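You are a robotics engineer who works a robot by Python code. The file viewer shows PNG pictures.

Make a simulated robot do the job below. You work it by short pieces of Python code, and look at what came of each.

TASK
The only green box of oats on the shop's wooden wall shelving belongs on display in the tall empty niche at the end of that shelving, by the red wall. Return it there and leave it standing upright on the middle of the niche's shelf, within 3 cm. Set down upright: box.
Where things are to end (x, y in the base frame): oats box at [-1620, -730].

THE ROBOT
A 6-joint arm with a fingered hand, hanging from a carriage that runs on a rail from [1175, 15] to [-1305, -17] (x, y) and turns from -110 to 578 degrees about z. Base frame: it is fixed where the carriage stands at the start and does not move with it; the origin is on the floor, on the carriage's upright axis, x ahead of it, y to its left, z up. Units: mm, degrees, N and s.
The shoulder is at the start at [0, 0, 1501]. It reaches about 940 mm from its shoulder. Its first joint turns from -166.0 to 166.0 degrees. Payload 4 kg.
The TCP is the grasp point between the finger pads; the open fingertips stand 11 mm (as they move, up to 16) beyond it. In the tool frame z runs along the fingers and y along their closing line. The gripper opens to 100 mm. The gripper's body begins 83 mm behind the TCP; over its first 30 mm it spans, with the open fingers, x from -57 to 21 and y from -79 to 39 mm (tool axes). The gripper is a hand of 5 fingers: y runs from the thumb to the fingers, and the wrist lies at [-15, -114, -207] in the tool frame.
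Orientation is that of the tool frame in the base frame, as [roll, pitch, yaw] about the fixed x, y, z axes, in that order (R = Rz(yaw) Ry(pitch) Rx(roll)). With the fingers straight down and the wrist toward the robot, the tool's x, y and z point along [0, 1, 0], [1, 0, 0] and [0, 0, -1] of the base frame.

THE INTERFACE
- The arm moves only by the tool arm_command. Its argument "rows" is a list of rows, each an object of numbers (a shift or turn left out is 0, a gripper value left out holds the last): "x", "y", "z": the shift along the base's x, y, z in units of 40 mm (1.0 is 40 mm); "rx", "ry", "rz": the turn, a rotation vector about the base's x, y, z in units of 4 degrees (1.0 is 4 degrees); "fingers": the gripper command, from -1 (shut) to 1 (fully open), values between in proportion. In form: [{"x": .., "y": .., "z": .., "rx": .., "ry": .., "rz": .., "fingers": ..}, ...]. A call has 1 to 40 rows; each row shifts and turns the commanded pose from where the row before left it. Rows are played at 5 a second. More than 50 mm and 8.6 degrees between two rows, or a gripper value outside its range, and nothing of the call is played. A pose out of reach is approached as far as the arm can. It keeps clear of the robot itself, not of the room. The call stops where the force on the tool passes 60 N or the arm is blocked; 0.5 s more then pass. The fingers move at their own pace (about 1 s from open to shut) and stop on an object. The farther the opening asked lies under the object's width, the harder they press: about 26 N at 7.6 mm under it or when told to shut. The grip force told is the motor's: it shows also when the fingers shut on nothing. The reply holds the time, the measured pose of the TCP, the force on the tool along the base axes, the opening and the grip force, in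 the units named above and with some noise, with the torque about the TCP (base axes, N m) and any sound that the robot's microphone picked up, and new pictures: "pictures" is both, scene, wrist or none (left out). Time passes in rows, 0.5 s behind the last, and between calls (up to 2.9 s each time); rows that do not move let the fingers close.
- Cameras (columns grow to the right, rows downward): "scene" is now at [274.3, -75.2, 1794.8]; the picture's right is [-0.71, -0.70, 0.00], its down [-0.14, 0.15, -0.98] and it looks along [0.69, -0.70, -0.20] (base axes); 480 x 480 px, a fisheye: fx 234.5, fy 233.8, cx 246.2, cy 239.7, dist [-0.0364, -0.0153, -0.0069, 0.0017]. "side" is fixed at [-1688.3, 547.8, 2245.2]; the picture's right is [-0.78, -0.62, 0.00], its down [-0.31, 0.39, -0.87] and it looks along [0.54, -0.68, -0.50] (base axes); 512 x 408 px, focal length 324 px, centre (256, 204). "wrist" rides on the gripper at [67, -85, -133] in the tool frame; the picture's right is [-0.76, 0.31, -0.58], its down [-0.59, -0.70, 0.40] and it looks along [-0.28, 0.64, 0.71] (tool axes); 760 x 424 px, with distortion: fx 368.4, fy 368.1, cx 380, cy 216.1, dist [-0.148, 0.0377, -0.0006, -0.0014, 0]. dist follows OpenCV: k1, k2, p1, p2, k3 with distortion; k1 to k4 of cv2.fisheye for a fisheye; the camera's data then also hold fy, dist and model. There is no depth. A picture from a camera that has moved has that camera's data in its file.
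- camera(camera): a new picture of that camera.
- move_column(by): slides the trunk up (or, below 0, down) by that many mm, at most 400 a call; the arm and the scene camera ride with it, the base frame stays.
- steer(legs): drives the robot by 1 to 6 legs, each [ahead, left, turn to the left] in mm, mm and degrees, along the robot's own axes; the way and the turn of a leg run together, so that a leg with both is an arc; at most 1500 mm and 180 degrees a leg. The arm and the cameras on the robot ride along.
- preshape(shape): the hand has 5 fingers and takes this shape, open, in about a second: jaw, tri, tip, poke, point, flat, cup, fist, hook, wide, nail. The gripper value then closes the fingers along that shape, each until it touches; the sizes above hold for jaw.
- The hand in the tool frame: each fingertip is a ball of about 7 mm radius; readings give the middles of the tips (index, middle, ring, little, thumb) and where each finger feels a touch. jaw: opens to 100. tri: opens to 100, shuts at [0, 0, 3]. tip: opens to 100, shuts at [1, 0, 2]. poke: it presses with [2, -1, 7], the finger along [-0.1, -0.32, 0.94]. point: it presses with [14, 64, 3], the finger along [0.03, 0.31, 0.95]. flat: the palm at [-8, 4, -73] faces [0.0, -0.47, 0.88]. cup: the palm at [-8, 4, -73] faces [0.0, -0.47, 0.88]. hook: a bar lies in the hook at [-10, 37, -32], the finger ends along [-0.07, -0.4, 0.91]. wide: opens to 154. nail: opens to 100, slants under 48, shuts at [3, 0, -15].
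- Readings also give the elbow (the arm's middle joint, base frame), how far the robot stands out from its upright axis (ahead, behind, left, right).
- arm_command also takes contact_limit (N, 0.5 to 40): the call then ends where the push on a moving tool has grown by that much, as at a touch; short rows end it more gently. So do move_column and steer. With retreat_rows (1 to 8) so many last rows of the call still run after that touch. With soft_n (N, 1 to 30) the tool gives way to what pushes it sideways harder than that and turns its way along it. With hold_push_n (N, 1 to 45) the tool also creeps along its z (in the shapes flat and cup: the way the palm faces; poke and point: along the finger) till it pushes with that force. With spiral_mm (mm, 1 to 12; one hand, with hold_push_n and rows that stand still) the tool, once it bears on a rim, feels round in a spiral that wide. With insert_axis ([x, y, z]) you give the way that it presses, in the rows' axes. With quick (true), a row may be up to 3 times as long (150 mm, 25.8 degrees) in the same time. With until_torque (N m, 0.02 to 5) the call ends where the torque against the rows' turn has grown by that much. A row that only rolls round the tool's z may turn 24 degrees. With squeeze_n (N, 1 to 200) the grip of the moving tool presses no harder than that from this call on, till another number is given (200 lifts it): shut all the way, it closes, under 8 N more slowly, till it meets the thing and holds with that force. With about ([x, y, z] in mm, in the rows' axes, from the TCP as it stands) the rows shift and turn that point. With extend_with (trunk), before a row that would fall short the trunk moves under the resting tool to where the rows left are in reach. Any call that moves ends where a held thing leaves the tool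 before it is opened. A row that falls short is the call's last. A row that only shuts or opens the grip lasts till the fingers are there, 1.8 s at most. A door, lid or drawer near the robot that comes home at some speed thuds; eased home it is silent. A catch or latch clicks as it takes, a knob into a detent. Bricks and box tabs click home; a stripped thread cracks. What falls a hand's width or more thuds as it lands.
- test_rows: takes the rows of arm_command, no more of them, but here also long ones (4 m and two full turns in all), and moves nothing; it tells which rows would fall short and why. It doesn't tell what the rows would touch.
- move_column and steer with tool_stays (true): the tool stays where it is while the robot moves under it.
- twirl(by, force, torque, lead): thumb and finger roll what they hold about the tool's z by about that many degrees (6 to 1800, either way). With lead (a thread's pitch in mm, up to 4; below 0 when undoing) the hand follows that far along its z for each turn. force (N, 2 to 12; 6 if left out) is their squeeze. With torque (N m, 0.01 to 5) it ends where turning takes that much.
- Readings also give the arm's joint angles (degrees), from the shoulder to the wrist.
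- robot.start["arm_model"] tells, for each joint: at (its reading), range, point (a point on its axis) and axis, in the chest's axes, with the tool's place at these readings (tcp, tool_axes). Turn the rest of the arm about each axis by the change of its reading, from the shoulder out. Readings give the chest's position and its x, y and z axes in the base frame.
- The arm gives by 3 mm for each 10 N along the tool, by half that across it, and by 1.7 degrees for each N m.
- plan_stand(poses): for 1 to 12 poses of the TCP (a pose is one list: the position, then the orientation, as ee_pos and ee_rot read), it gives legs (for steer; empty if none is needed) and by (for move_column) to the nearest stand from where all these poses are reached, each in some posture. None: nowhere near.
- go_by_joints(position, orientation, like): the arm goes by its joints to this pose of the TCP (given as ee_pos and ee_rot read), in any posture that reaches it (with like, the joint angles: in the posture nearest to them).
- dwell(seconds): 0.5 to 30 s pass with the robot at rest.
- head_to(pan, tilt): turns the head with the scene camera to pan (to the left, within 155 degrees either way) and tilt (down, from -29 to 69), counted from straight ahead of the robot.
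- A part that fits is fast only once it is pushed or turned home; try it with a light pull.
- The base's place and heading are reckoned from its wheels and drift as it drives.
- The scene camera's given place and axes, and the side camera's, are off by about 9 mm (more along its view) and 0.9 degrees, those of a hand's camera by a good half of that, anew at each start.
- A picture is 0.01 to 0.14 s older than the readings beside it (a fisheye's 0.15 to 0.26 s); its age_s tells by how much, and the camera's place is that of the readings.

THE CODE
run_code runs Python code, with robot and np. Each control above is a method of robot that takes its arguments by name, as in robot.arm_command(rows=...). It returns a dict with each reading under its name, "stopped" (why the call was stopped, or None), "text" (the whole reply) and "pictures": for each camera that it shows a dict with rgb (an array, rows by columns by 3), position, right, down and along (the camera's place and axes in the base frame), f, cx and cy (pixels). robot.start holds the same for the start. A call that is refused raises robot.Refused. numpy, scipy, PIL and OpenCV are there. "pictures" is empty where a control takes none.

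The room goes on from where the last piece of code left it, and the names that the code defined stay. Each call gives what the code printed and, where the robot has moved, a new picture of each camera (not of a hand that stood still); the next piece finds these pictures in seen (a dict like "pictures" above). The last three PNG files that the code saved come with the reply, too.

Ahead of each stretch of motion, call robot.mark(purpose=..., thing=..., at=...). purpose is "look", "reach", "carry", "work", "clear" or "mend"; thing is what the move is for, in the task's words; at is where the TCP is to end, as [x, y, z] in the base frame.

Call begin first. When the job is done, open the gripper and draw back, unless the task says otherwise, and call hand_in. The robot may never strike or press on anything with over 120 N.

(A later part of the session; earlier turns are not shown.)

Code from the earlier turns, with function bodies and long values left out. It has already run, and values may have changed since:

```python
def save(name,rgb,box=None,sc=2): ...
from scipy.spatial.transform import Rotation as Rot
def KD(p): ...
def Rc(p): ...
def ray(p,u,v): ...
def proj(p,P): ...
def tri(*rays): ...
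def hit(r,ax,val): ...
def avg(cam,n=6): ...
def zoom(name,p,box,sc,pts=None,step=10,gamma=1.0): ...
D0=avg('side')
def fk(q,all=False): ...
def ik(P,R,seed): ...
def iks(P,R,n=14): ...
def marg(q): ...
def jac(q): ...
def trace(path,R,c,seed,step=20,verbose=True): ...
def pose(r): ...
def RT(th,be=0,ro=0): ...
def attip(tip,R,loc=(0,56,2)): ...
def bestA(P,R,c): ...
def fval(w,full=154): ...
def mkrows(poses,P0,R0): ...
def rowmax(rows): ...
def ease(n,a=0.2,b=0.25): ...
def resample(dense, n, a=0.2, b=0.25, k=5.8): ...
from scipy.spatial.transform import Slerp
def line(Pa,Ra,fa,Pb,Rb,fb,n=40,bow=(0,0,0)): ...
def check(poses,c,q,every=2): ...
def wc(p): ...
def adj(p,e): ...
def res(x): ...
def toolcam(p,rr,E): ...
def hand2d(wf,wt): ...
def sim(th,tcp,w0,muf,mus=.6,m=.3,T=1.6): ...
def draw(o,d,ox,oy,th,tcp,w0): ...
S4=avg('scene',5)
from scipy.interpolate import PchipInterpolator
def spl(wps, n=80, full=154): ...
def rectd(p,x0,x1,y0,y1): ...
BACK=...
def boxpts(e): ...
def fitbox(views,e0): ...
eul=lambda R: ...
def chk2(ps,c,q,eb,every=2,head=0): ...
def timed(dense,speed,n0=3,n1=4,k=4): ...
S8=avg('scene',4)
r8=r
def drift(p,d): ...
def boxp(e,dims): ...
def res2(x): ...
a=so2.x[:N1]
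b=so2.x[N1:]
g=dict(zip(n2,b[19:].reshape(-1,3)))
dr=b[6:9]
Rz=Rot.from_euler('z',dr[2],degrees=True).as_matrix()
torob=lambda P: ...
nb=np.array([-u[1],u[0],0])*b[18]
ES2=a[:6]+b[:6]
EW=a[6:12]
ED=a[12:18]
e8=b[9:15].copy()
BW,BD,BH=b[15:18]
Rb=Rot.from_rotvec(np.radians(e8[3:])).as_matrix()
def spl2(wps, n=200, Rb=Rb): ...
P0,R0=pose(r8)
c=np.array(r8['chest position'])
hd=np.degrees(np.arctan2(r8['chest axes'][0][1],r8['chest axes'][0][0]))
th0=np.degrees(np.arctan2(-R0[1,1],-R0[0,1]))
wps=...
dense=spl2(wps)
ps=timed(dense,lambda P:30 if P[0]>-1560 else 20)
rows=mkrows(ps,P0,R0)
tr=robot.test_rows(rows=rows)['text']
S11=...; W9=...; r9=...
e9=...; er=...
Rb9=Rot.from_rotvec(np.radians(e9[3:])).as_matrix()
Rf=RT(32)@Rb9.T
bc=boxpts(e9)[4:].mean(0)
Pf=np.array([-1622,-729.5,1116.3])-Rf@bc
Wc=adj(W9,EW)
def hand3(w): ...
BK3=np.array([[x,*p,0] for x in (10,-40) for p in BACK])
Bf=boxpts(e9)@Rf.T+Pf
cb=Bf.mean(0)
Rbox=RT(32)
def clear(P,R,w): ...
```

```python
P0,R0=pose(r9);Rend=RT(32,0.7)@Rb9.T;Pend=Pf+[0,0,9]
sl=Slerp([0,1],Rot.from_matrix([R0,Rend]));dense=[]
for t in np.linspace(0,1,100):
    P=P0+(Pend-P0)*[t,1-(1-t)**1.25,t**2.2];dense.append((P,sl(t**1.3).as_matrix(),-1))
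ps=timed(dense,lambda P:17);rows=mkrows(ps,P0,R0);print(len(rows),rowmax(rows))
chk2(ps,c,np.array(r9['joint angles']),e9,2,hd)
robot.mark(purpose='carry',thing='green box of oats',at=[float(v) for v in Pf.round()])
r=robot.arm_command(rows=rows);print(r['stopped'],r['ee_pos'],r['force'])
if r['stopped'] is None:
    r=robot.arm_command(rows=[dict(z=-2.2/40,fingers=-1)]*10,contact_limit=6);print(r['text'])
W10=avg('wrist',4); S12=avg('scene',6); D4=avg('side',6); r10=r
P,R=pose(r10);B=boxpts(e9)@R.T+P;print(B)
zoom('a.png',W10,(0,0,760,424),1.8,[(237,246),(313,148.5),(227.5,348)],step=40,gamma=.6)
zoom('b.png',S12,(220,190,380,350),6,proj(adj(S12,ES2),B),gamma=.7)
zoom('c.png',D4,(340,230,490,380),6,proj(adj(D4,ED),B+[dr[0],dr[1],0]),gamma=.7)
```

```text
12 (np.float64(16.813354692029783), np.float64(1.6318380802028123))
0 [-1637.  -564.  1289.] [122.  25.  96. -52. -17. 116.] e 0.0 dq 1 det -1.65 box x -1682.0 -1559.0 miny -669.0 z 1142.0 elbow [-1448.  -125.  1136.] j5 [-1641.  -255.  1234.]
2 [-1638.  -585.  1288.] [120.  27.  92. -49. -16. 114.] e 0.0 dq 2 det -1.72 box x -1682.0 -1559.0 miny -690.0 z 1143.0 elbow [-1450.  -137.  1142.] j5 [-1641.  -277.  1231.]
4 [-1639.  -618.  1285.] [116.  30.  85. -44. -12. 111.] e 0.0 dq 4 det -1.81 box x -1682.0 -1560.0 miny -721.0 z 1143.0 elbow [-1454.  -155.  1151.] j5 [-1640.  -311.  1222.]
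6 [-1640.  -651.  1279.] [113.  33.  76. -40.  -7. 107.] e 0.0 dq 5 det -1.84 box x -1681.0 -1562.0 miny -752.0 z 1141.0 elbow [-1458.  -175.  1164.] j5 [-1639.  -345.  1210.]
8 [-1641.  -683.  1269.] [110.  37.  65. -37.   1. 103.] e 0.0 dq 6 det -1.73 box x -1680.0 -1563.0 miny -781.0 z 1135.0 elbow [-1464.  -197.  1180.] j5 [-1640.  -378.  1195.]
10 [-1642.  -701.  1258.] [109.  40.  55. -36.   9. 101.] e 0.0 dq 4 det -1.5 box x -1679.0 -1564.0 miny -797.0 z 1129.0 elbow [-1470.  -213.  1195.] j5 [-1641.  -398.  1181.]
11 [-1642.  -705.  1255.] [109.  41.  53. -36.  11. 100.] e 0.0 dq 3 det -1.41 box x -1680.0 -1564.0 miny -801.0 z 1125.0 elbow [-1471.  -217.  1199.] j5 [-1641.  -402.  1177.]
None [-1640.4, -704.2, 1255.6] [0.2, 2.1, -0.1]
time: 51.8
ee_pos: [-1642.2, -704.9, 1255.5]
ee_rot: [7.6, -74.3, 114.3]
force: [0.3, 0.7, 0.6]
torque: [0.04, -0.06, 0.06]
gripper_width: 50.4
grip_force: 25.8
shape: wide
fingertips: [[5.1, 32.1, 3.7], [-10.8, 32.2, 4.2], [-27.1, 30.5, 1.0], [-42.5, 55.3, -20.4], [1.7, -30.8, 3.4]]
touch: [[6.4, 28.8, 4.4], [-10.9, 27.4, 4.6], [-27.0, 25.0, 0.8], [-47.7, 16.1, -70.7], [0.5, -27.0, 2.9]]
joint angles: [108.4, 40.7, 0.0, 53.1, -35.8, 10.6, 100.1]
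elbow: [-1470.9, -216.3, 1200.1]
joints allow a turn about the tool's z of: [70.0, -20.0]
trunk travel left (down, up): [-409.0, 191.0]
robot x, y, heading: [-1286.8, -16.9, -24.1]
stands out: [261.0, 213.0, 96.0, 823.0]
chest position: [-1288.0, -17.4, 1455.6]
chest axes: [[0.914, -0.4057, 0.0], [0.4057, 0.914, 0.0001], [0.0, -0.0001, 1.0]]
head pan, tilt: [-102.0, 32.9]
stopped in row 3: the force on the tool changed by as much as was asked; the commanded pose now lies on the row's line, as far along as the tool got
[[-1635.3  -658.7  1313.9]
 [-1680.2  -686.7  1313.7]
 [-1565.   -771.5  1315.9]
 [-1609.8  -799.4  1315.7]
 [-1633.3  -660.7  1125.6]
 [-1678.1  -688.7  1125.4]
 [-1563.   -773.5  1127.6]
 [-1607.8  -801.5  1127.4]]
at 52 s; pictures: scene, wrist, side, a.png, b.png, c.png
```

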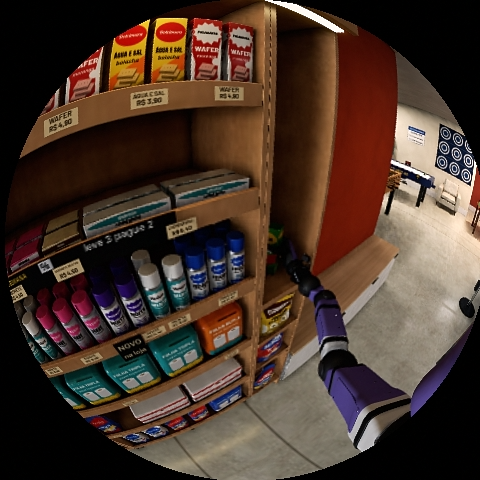

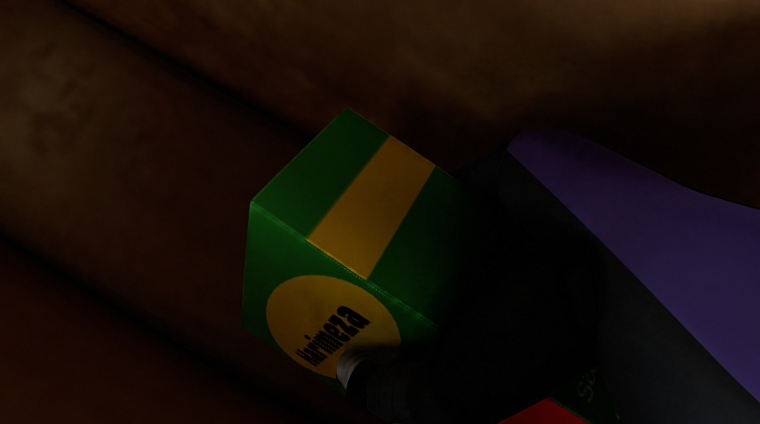

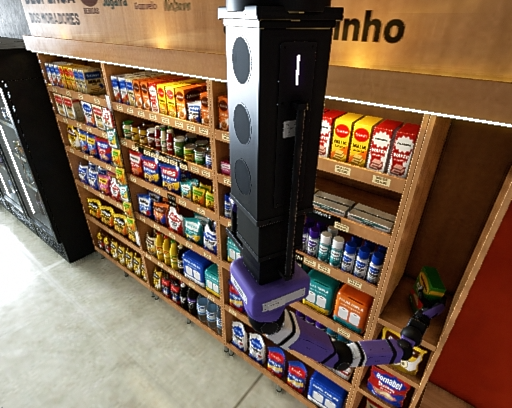

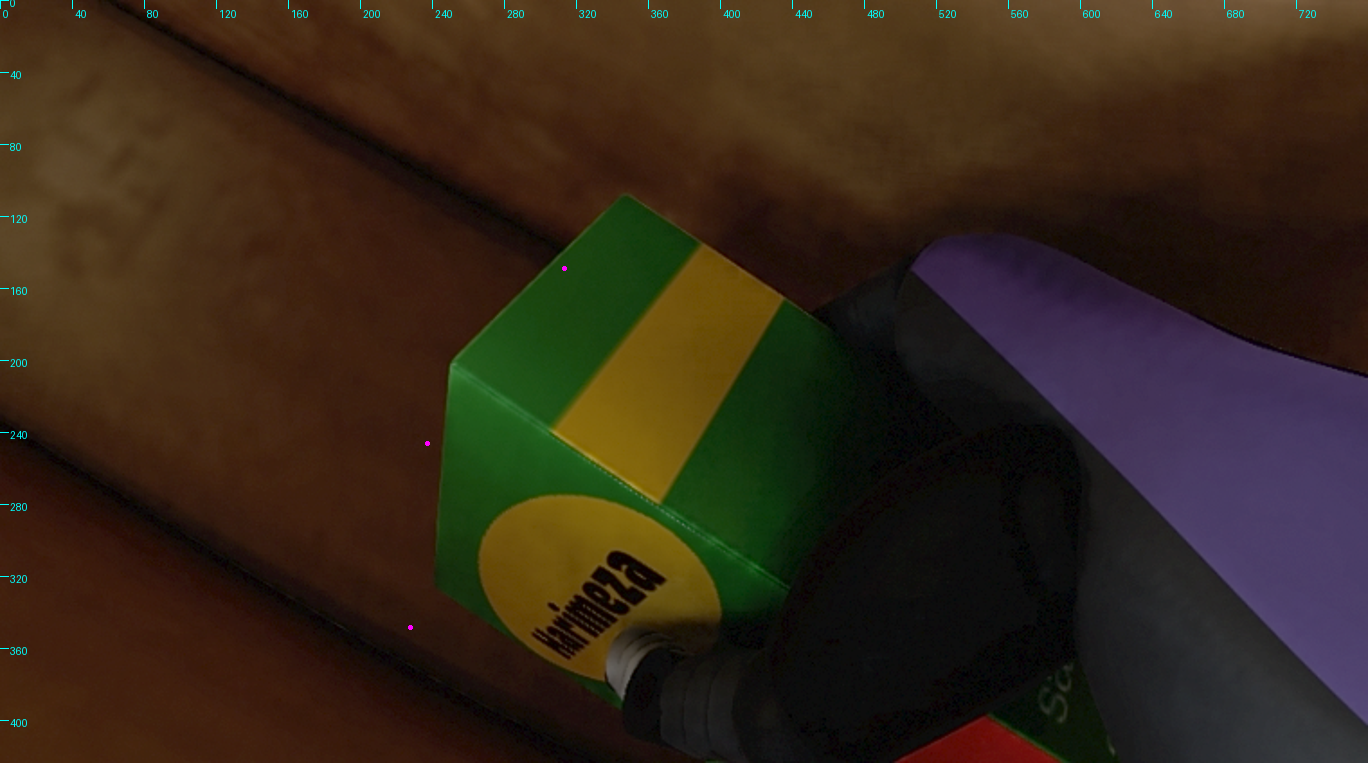

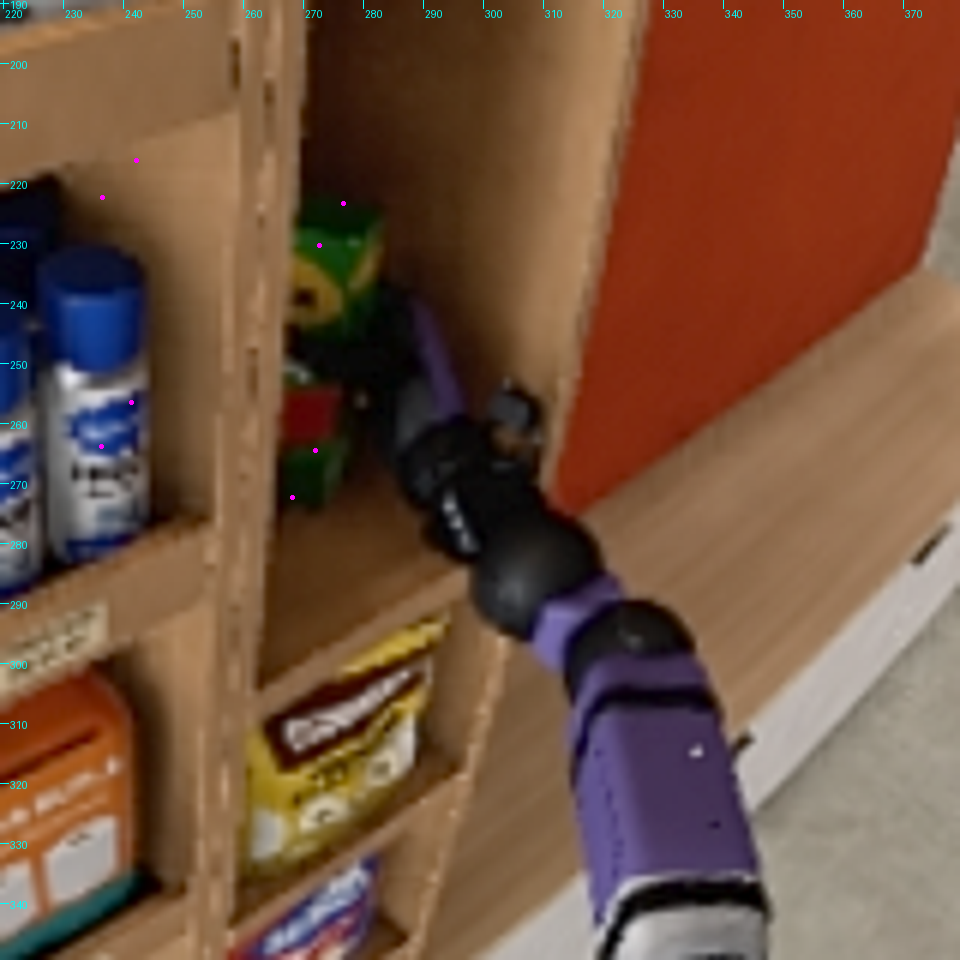

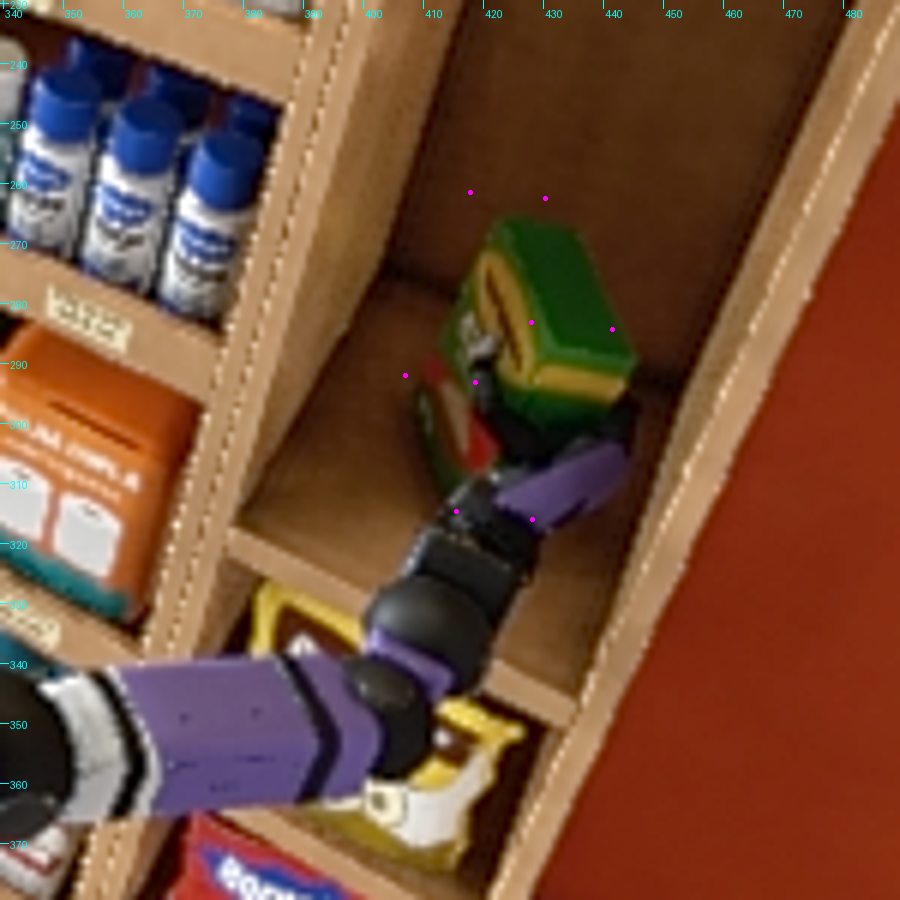

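```python
def toolcam_d(p,rr):
    p=adj(p,ED);p['position']=torob(p['position'])
    for k in('right','down','along'): p[k]=Rz.T@p[k]
    return toolcam(p,rr,np.zeros(6))
V=[(toolcam(W10,r10,EW),{0:(250,202),1:(347.5,107.5),2:(241,325.5),(2,6):(343,391),(1,5):(455,177),(0,4):(436,326)},2.),
   (toolcam(S12,r10,ES2),{0:(278,231),1:(283,224),4:(273,273.5)},1.),(toolcam_d(D4,r10),{0:(429.5,288),1:(445.5,289.5),2:(422.5,265.5),3:(435,267),6:(408.5,295)},1.)]
e10,er=fitbox(V,e9);print(e10,er)
P,R=pose(r10);B=boxpts(e10)@R.T+P;print(B,'centre',B.mean(0),'bottom',B[4:].mean(0))
up=R@Rot.from_rotvec(np.radians(e10[3:])).as_matrix()[:,0];print('up',up.round(3).tolist(),np.degrees(np.arccos(up[2])));print(boxpts(e10))
zoom('a.png',W10,(0,0,760,424),1.8,proj(adj(W10,EW),B),step=40,gamma=.4)
zoom('b.png',S12,(240,200,330,310),9,proj(adj(S12,ES2),B),gamma=.5)
zoom('c.png',D4,(375,245,465,345),10,proj(adj(D4,ED),B+[dr[0],dr[1],0]),gamma=.5)
```

```text
[ 51.5   4.8  22.9  -3.7 -15.3   6.9] 1.0529288633382423
[[-1649.4  -642.5  1313.6]
 [-1695.4  -668.   1308.8]
 [-1585.1  -758.9  1314. ]
 [-1631.1  -784.3  1309.2]
 [-1634.1  -634.7  1126.1]
 [-1680.1  -660.2  1121.3]
 [-1569.8  -751.   1126.5]
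 [-1615.8  -776.5  1121.7]] centre [-1632.6  -709.5  1217.6] bottom [-1624.9  -705.6  1123.9]
up [-0.081, -0.042, 0.996] 5.234754796969622
[[  72.1  -24.5  -38.9]
 [  66.3   27.8  -43.1]
 [  36.7  -18.2   89. ]
 [  30.9   34.1   84.8]
 [-108.2  -48.3  -87.8]
 [-114.     4.   -91.9]
 [-143.7  -42.1   40.2]
 [-149.4   10.3   36. ]]
at 52 s; pictures: a.png, b.png, c.png
```

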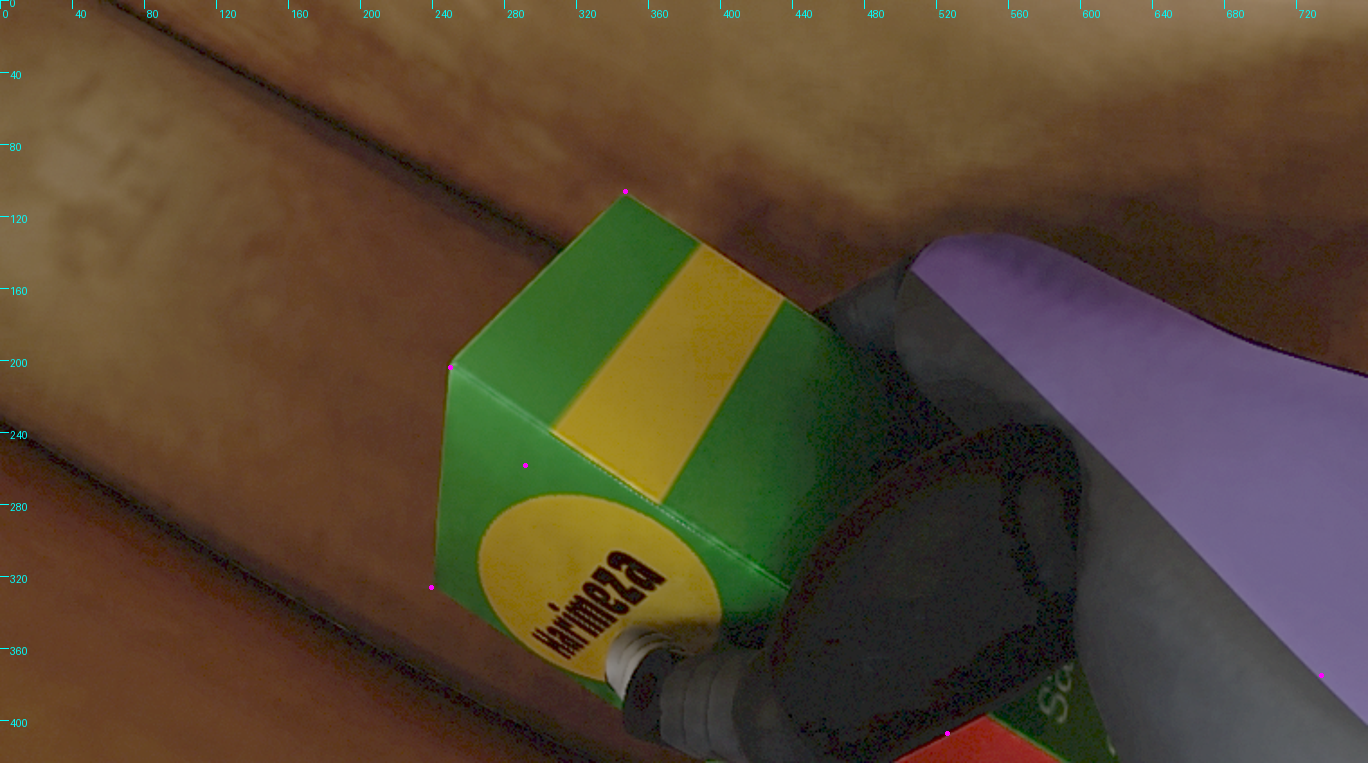

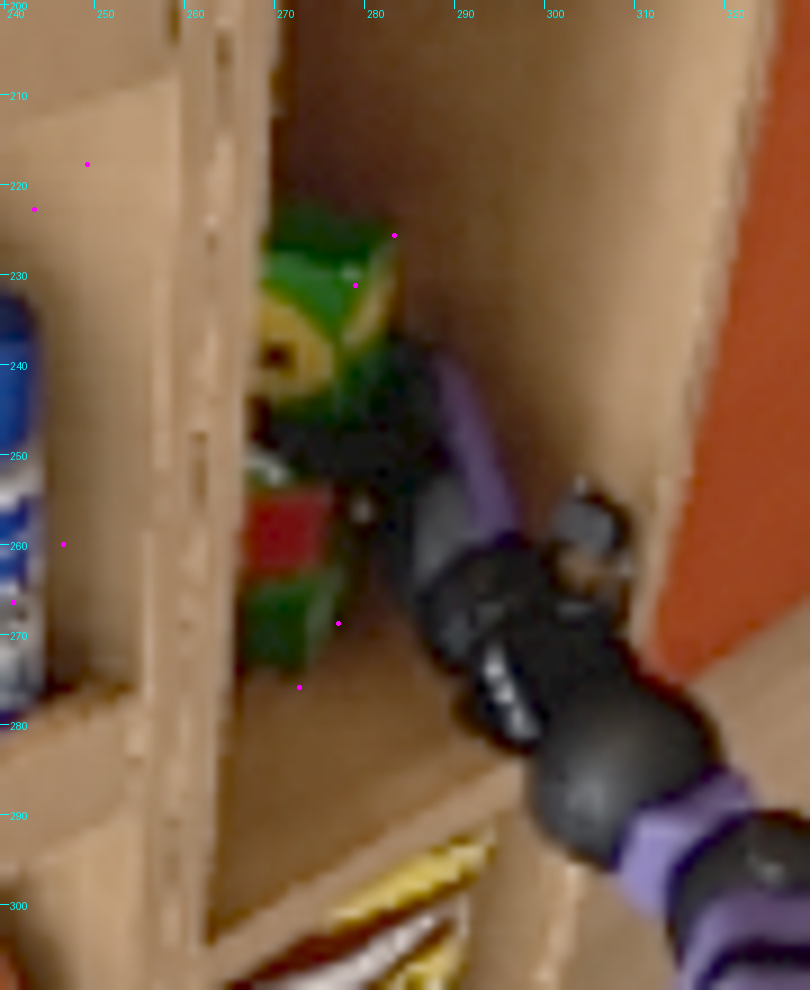

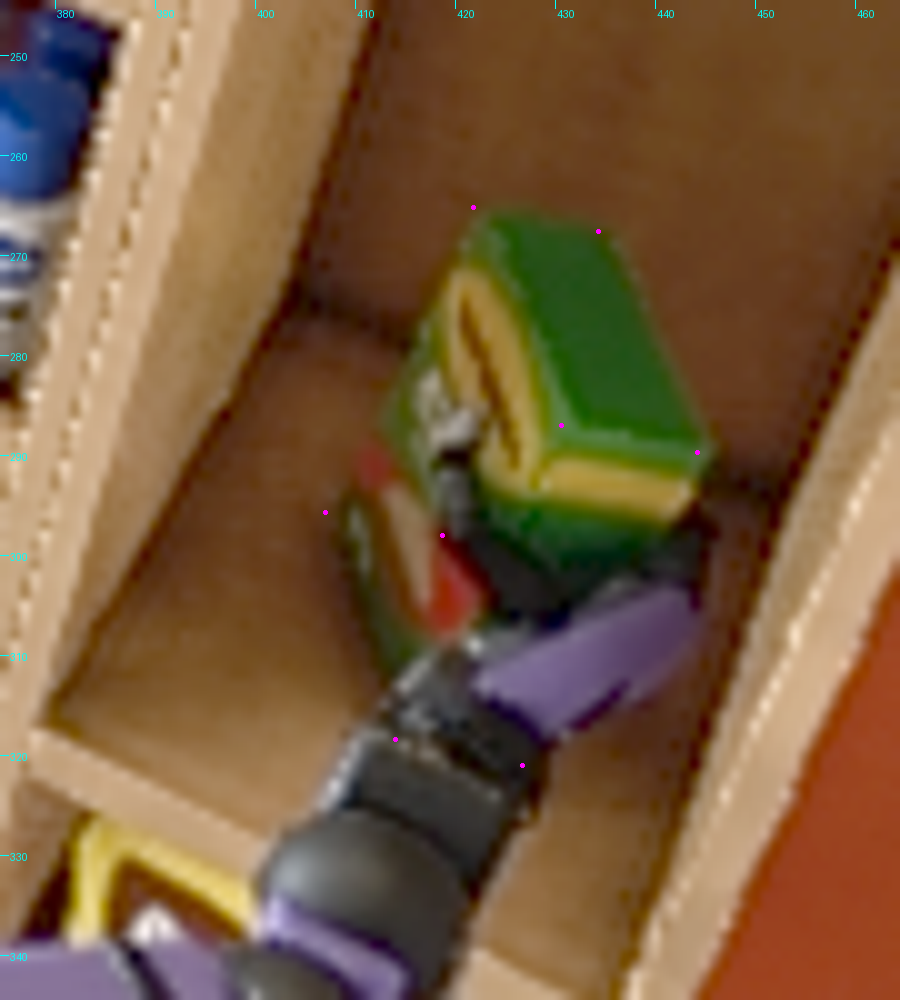

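```python
Rb10=Rot.from_rotvec(np.radians(e10[3:])).as_matrix();bc=boxpts(e10)[4:].mean(0)
THB=29
Rf=RT(THB)@Rb10.T;Pf=np.array([-1622,-731,1121.])-Rf@bc;print('final TCP',Pf,'turn',np.degrees(Rot.from_matrix(Rf@R.T).as_rotvec()))
Bf=boxpts(e10)@Rf.T+Pf;cb=Bf.mean(0);Rbox=RT(THB)
for w in (54,100,115,125,140): print(w,clear(Pf,Rf,w))
for w in (120,135):
  for dy in (10,20,30,40,50,60,80,100,130): print(w,dy,[float(v) for v in clear(Pf+[-min(dy,50)*.3,dy,0],Rf,w)[1::2]])
Rh=Rot.from_euler('z',hd,degrees=True).as_matrix()
print(ik(Rh.T@(Pf-c),Rh.T@Rf,np.array(r10['joint angles'])))
```

```text
final TCP [-1628.5  -724.8  1253.5] turn [-2.4  4.7  0.1]
54 ('fingers-box', np.float64(-0.0), 'thumb-box', np.float64(-13.0), 'wall', np.float64(39.0))
100 ('fingers-box', np.float64(3.0), 'thumb-box', np.float64(-9.0), 'wall', np.float64(39.0))
115 ('fingers-box', np.float64(3.0), 'thumb-box', np.float64(-6.0), 'wall', np.float64(39.0))
125 ('fingers-box', np.float64(3.0), 'thumb-box', np.float64(-5.0), 'wall', np.float64(35.0))
140 ('fingers-box', np.float64(3.0), 'thumb-box', np.float64(-2.0), 'wall', np.float64(29.0))
120 10 [6.0, 3.0, 34.0]
120 20 [11.0, 12.0, 31.0]
120 30 [15.0, 22.0, 28.0]
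120 40 [18.0, 31.0, 25.0]
120 50 [20.0, 40.0, 22.0]
120 60 [18.0, 46.0, 22.0]
120 80 [16.0, 60.0, 22.0]
120 100 [26.0, 77.0, 22.0]
120 130 [51.0, 103.0, 22.0]
135 10 [7.0, 6.0, 28.0]
135 20 [13.0, 15.0, 25.0]
135 30 [19.0, 24.0, 22.0]
135 40 [24.0, 34.0, 19.0]
135 50 [26.0, 44.0, 16.0]
135 60 [25.0, 54.0, 16.0]
135 80 [26.0, 69.0, 16.0]
135 100 [33.0, 85.0, 16.0]
135 130 [56.0, 112.0, 16.0]
(array([106.6,  44.8,   0. ,  43.2, -36.1,  18. ,  92.1]), np.float64(5.6470104624979564e-11))
at 52 s; pictures: none, as the robot has not moved
```

```python
P0,R0=pose(r10);sl=Slerp([0,1],Rot.from_matrix([R0,Rf]));ps=[]
for t,dz in ((0,4),(0.02,10),(.18,15),(.45,16),(.72,16),(.92,14),(1,11)):
    ps.append((P0+(Pf-P0)*t+[0,0,dz],sl(t).as_matrix(),-1))
rows=mkrows(ps,P0,R0)
robot.mark(purpose='mend',thing='green box of oats',at=[float(v) for v in Pf.round()])
r=robot.arm_command(rows=rows,pictures='wrist');print(r['stopped'],r['ee_pos'],r['force']);Wm=r['pictures']['wrist']
if r['stopped'] is None:
    r=robot.arm_command(rows=[dict(z=-2.2/40,fingers=-1)]*10,contact_limit=5);print(r['text'])
W11=avg('wrist',4); S13=avg('scene',6); D5=avg('side',6); r11=r
P,R=pose(r11);B=boxpts(e10)@R.T+P;print(B)
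zoom('a.png',W11,(0,0,760,424),1.8,proj(adj(W11,EW),B[:3]),step=40,gamma=.4)
zoom('b.png',S13,(240,200,330,310),9,proj(adj(S13,ES2),B),gamma=.5)
zoom('c.png',D5,(375,245,465,345),10,proj(adj(D5,ED),B+[dr[0],dr[1],0]),gamma=.5)
```

```text
None [-1627.2, -725.1, 1264.2] [-0.2, -0.3, -3.9]
time: 55.5
ee_pos: [-1627.2, -725.6, 1254.7]
ee_rot: [27.7, -73.3, 95.3]
force: [-0.3, 0.6, -0.9]
torque: [-0.02, 0.04, 0.01]
gripper_width: 50.5
grip_force: 25.8
shape: wide
fingertips: [[4.9, 32.2, 4.0], [-10.8, 32.2, 4.2], [-27.6, 30.3, 0.8], [-43.3, 54.4, -21.3], [0.2, -31.1, 2.9]]
touch: [[6.1, 29.3, 4.0], [-9.7, 26.9, 5.4], [-27.2, 25.0, 1.0], [-48.3, 17.0, -70.0], [-0.3, -26.9, 2.9]]
joint angles: [106.6, 45.3, 0.0, 42.7, -36.7, 18.1, 91.5]
elbow: [-1477.4, -235.1, 1220.4]
joints allow a turn about the tool's z of: [70.0, -10.0]
trunk travel left (down, up): [-409.0, 191.0]
robot x, y, heading: [-1286.8, -16.9, -24.1]
stands out: [261.0, 203.0, 96.0, 839.0]
chest position: [-1287.9, -17.4, 1455.6]
chest axes: [[0.914, -0.4056, 0.0], [0.4056, 0.914, 0.0002], [-0.0001, -0.0001, 1.0]]
head pan, tilt: [-102.0, 32.9]
stopped in row 7: the force on the tool changed by as much as was asked; the commanded pose now lies on the row's line, as far along as the tool got
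[[-1629.6  -660.9  1310.6]
 [-1675.7  -686.7  1311. ]
 [-1564.7  -776.9  1310. ]
 [-1610.8  -802.7  1310.4]
 [-1631.2  -660.8  1122.3]
 [-1677.3  -686.6  1122.7]
 [-1566.3  -776.8  1121.7]
 [-1612.4  -802.6  1122.1]]
at 55 s; pictures: scene, wrist, side, a.png, b.png, c.png
```

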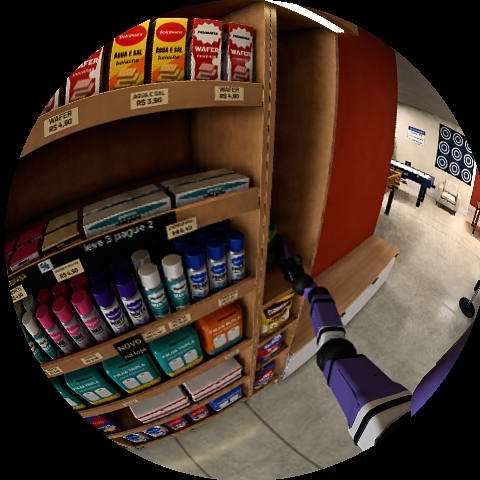

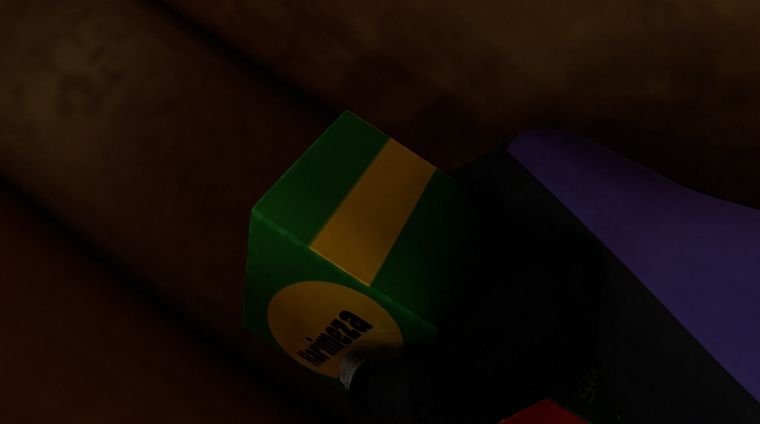

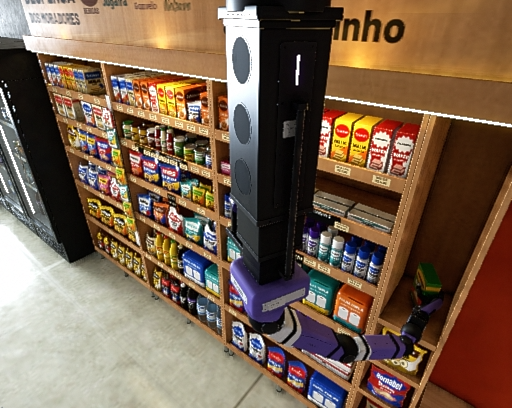

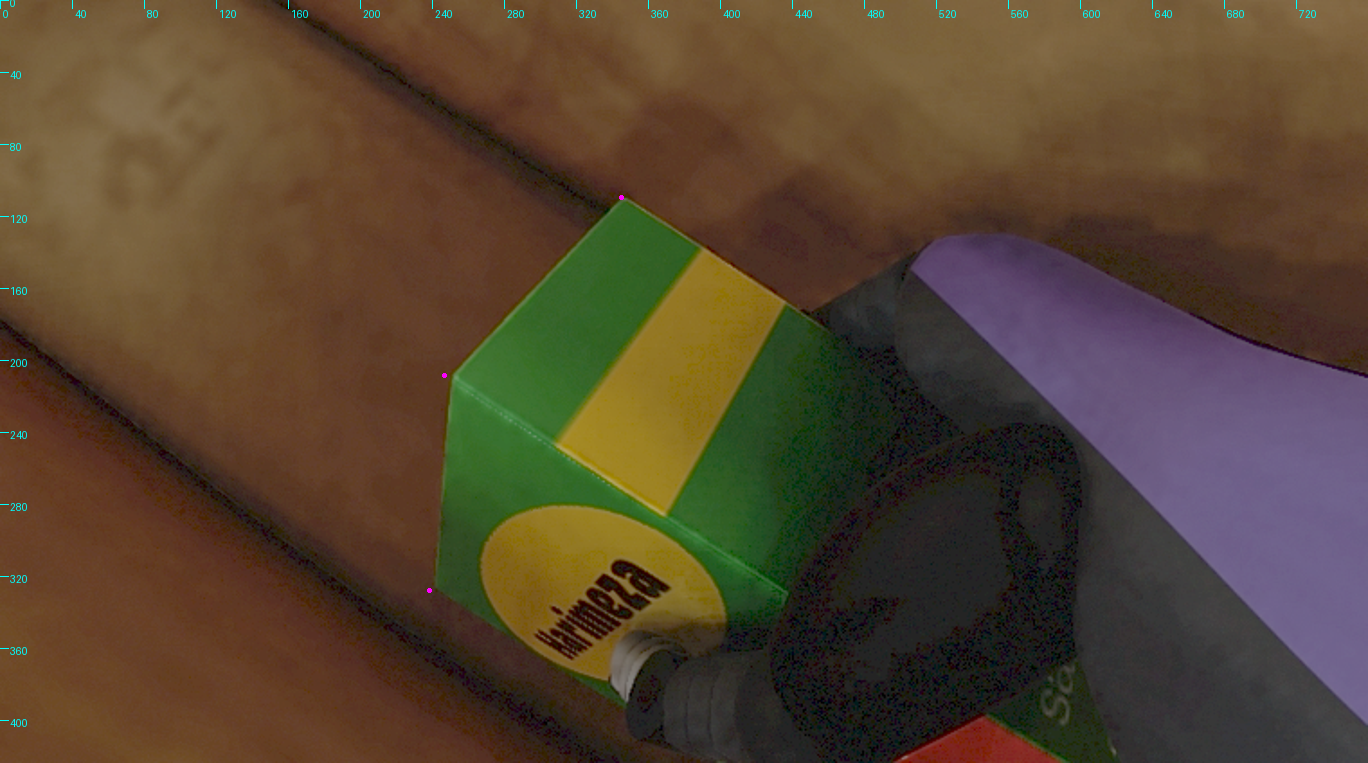

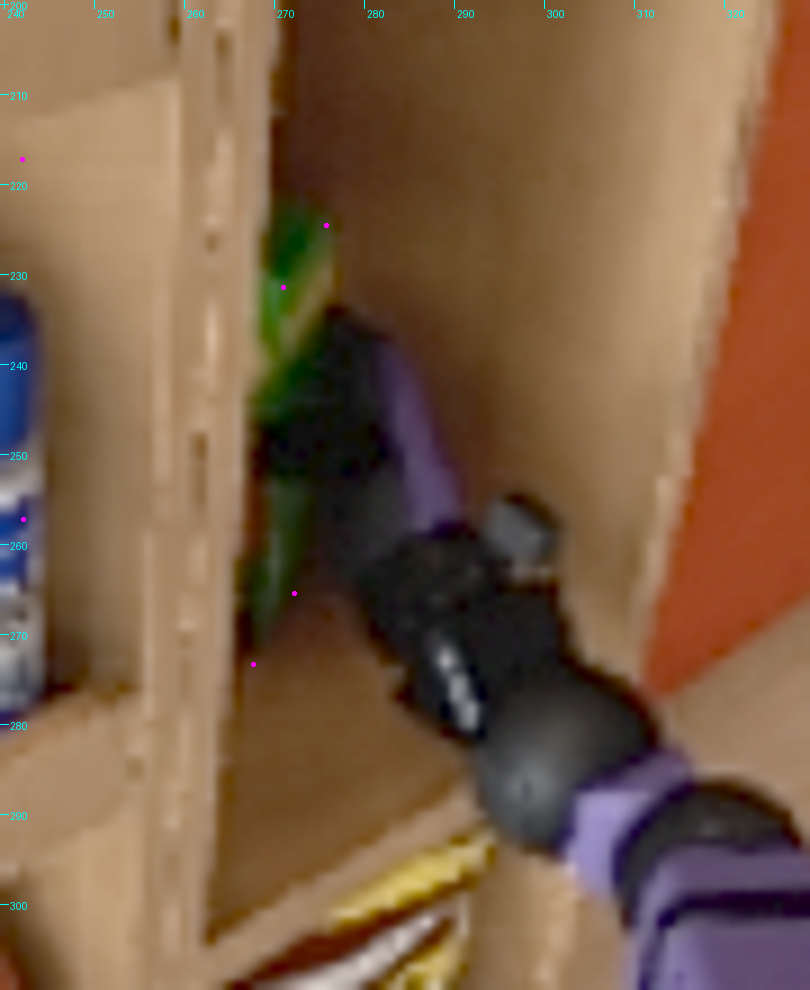

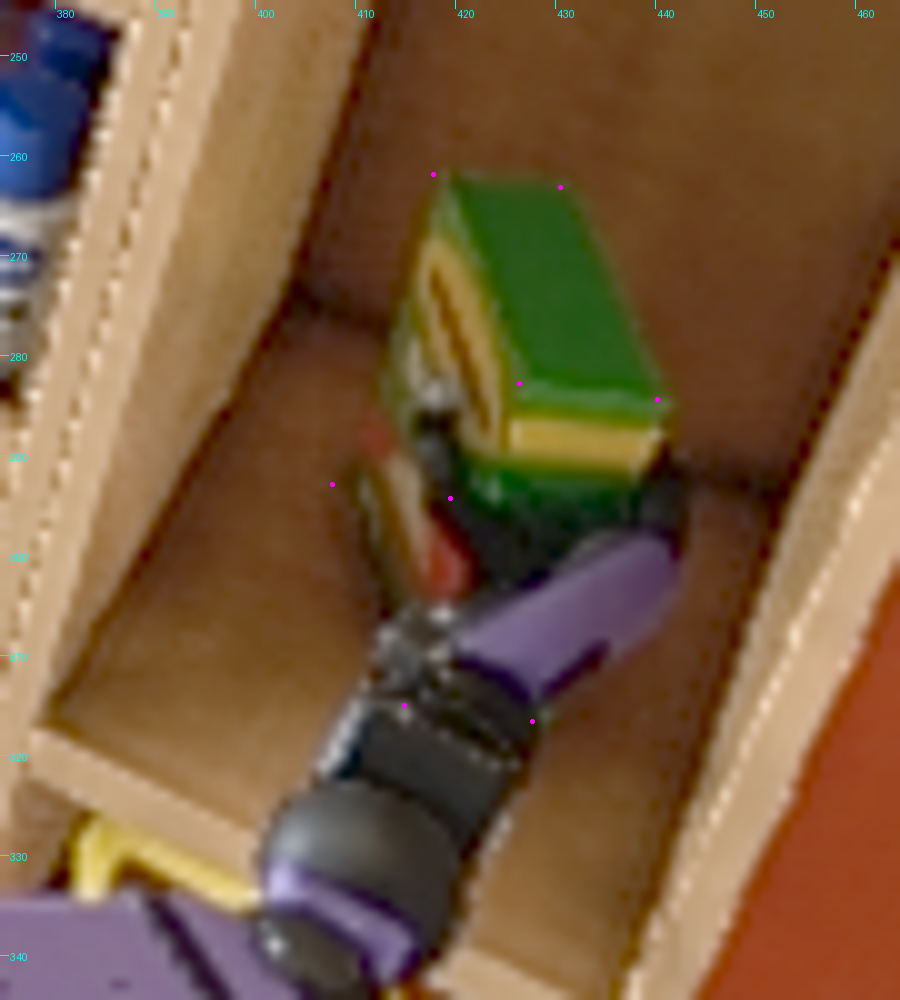

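```python
P0,R0=pose(r11);ps=[]
for dy,w in ((0,48),(0,56),(0,70),(1,92),(4,112),(10,120),(19,120),(31,120),(45,120),(62,120),(82,120),(105,120),(131,120),(158,120),(184,120),(206,120),(222,120),(231,120),(235,120)):
    ps.append((P0+[-min(dy,50)*.28,dy,min(dy,100)*.08],R0,fval(w)))
rows=mkrows(ps,P0,R0)
chk2(ps,c,np.array(r11['joint angles']),e10,6,hd)
tr=robot.test_rows(rows=rows)['text'];print(tr)
if tr.startswith('every row'):
    robot.mark(purpose='clear',thing='green box of oats',at=[float(v) for v in ps[-1][0].round()])
    r=robot.arm_command(rows=rows);print(r['text'])
    W12=avg('wrist',4); S14=avg('scene',6); D6=avg('side',6); r12=r
    zoom('a.png',W12,(0,0,760,424),1.8,proj(adj(W12,EW),B),step=40,gamma=.5)
    zoom('b.png',S14,(240,200,330,310),9,proj(adj(S14,ES2),B),gamma=.5)
    zoom('c.png',D6,(375,245,465,355),9,proj(adj(D6,ED),B+[dr[0],dr[1],0]),gamma=.5)
```

```text
0 [-1627.  -726.  1255.] [107.  45.  43. -36.  18.  92.] e 0.0 dq 0 det -1.07 box x -1677.0 -1565.0 miny -803.0 z 1122.0 elbow [-1476.  -237.  1220.] j5 [-1637.  -426.  1175.]
6 [-1633.  -707.  1256.] [108.  42.  49. -38.  16.  94.] e 0.0 dq 3 det -1.27 box x -1683.0 -1570.0 miny -784.0 z 1123.0 elbow [-1474.  -222.  1205.] j5 [-1642.  -407.  1173.]
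12 [-1641.  -595.  1263.] [118.  28.  76. -46.   7. 103.] e 0.0 dq 5 det -1.71 box x -1691.0 -1579.0 miny -672.0 z 1130.0 elbow [-1450.  -143.  1144.] j5 [-1649.  -296.  1167.]
18 [-1641.  -491.  1263.] [130.  19.  91. -56.   6. 110.] e 0.0 dq 1 det -1.6 box x -1691.0 -1579.0 miny -568.0 z 1130.0 elbow [-1426.   -85.  1116.] j5 [-1649.  -193.  1166.]
every row is in reach
fingertips at the last pose, as now bent (base frame): [[-1666.0, -509.0, 1274.0], [-1666.0, -514.0, 1259.0], [-1665.0, -515.0, 1241.0], [-1697.0, -514.0, 1225.0], [-1614.0, -477.0, 1260.0]]
time: 60.3
ee_pos: [-1641.9, -490.4, 1264.2]
ee_rot: [27.6, -73.3, 95.3]
force: [-0.6, 0.4, 0.8]
torque: [0.01, 0.03, 0.03]
gripper_width: 121.5
grip_force: 0.0
shape: wide
fingertips: [[6.7, 64.8, -6.4], [-11.2, 67.4, -1.6], [-28.1, 67.4, -5.1], [-42.3, 63.3, -28.5], [0.0, -67.8, -2.3]]
joint angles: [130.1, 18.6, 0.0, 91.4, -56.4, 5.8, 110.1]
elbow: [-1427.7, -82.3, 1115.6]
joints allow a turn about the tool's z of: [50.0, -50.0]
trunk travel left (down, up): [-409.0, 191.0]
robot x, y, heading: [-1286.8, -16.9, -24.1]
stands out: [261.0, 314.0, 100.0, 646.0]
chest position: [-1288.0, -17.5, 1455.7]
chest axes: [[0.914, -0.4057, 0.0], [0.4057, 0.914, 0.0], [0.0, -0.0001, 1.0]]
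head pan, tilt: [-102.0, 32.9]
at 60 s; pictures: scene, wrist, side, a.png, b.png, c.png
```

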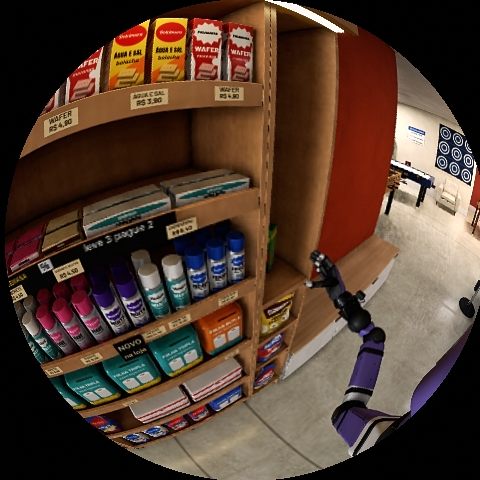

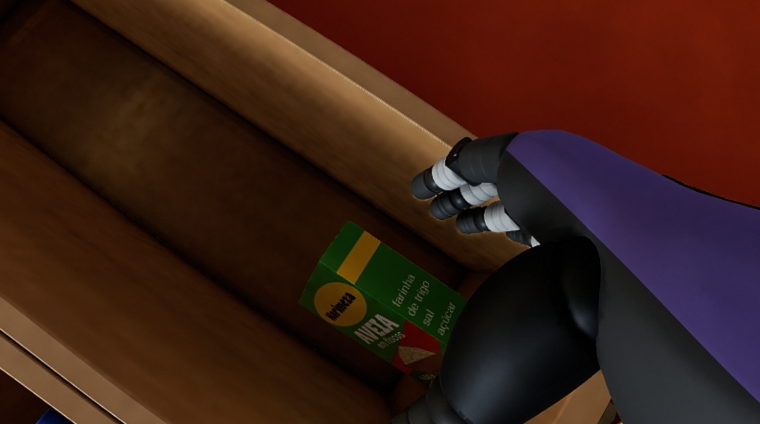

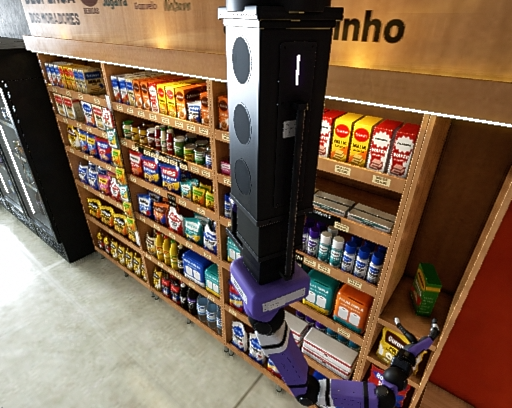

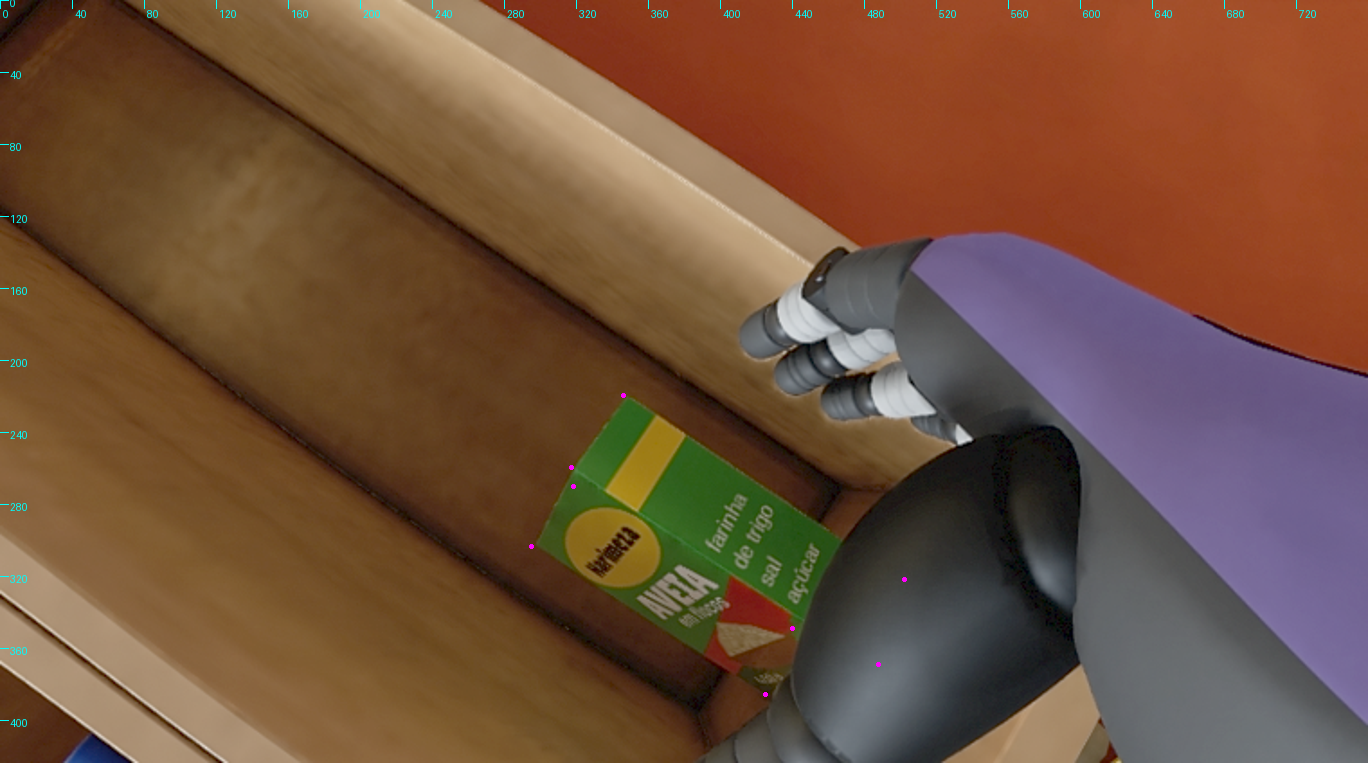

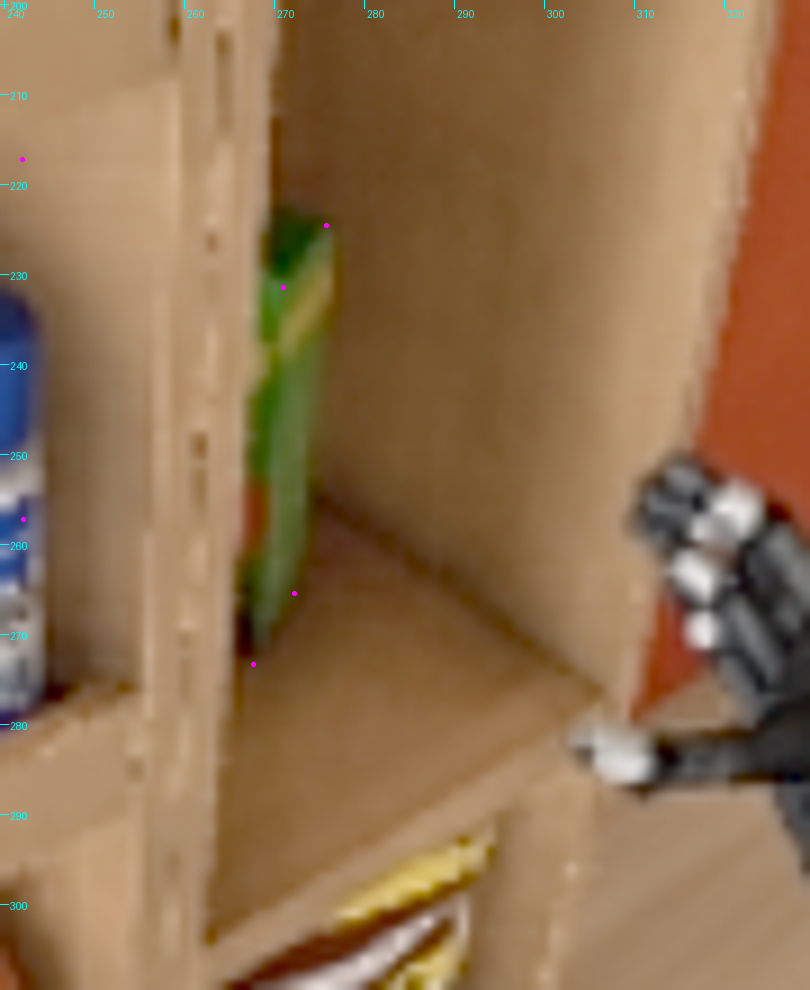

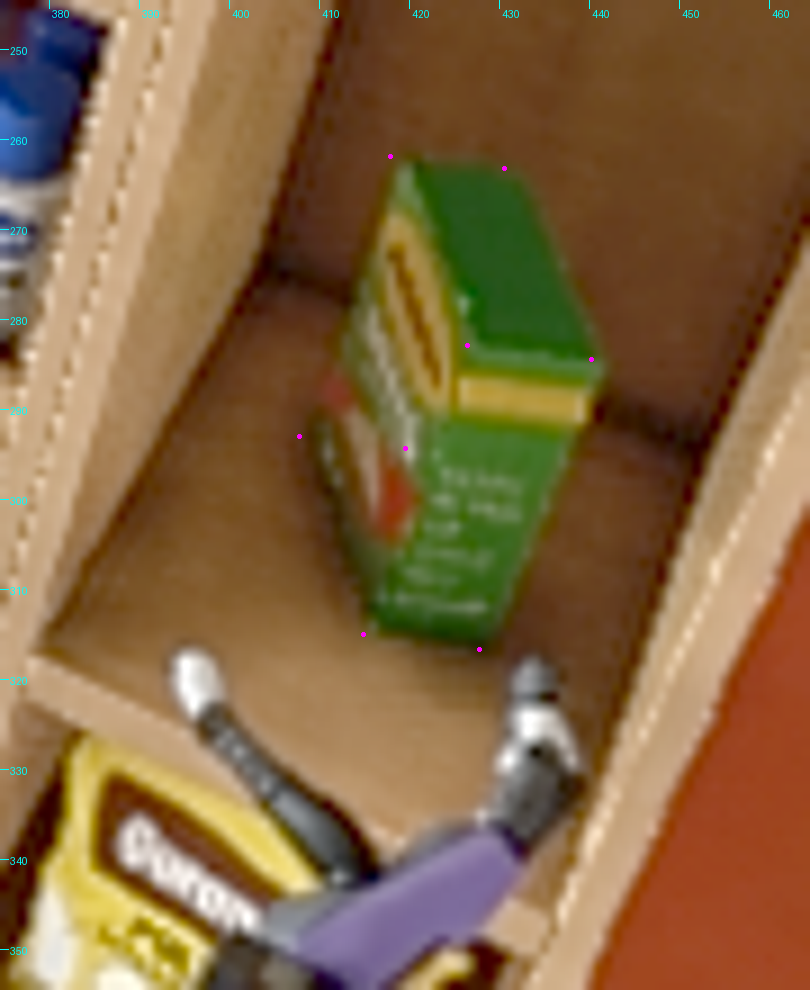

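```python
Dc=adj(D6,ED);zs=g['FR'][2]
sh=np.array([hit(ray(Dc,*q),2,zs) for q in [(378.5,317),(436,347),(403.5,275),(452.5,295)]]);print('shelf middle',sh.mean(0))
BR=hit(ray(Dc,415.7,314.5),2,zs);BRb=hit(ray(Dc,429,316),2,zs);BL=hit(ray(Dc,408.8,292),2,zs)
cc=(BRb+BL)/2;print('box base centre',cc,'off middle',np.linalg.norm((cc-sh.mean(0))[:2]).round(1),'off given',np.linalg.norm(cc[:2]-[-1620,-730]).round(1))
P,R=pose(r12);Bt=boxpts(e10)@pose(r11)[1].T+pose(r11)[0];print('by the arm',Bt[4:].mean(0)+[dr[0],dr[1],0])
df=np.abs(D6['rgb'].astype(int)-D0['rgb']).max(2)
save('a.png',np.concatenate([D0['rgb'],D6['rgb'],np.repeat(np.clip(df*2,0,255).astype(np.uint8)[...,None],3,2)],1),sc=1.1)
save('b.png',np.concatenate([S4['rgb'][160:480,150:480],S8['rgb'][160:480,150:480]],1),sc=2)
```

```text
shelf middle [-1619.8  -727.6  1116.3]
box base centre [-1619.3  -746.9  1116.3] off middle 19.3 off given 16.9
by the arm [-1617.2  -731.7  1122.2]
at 60 s; pictures: a.png, b.png
```

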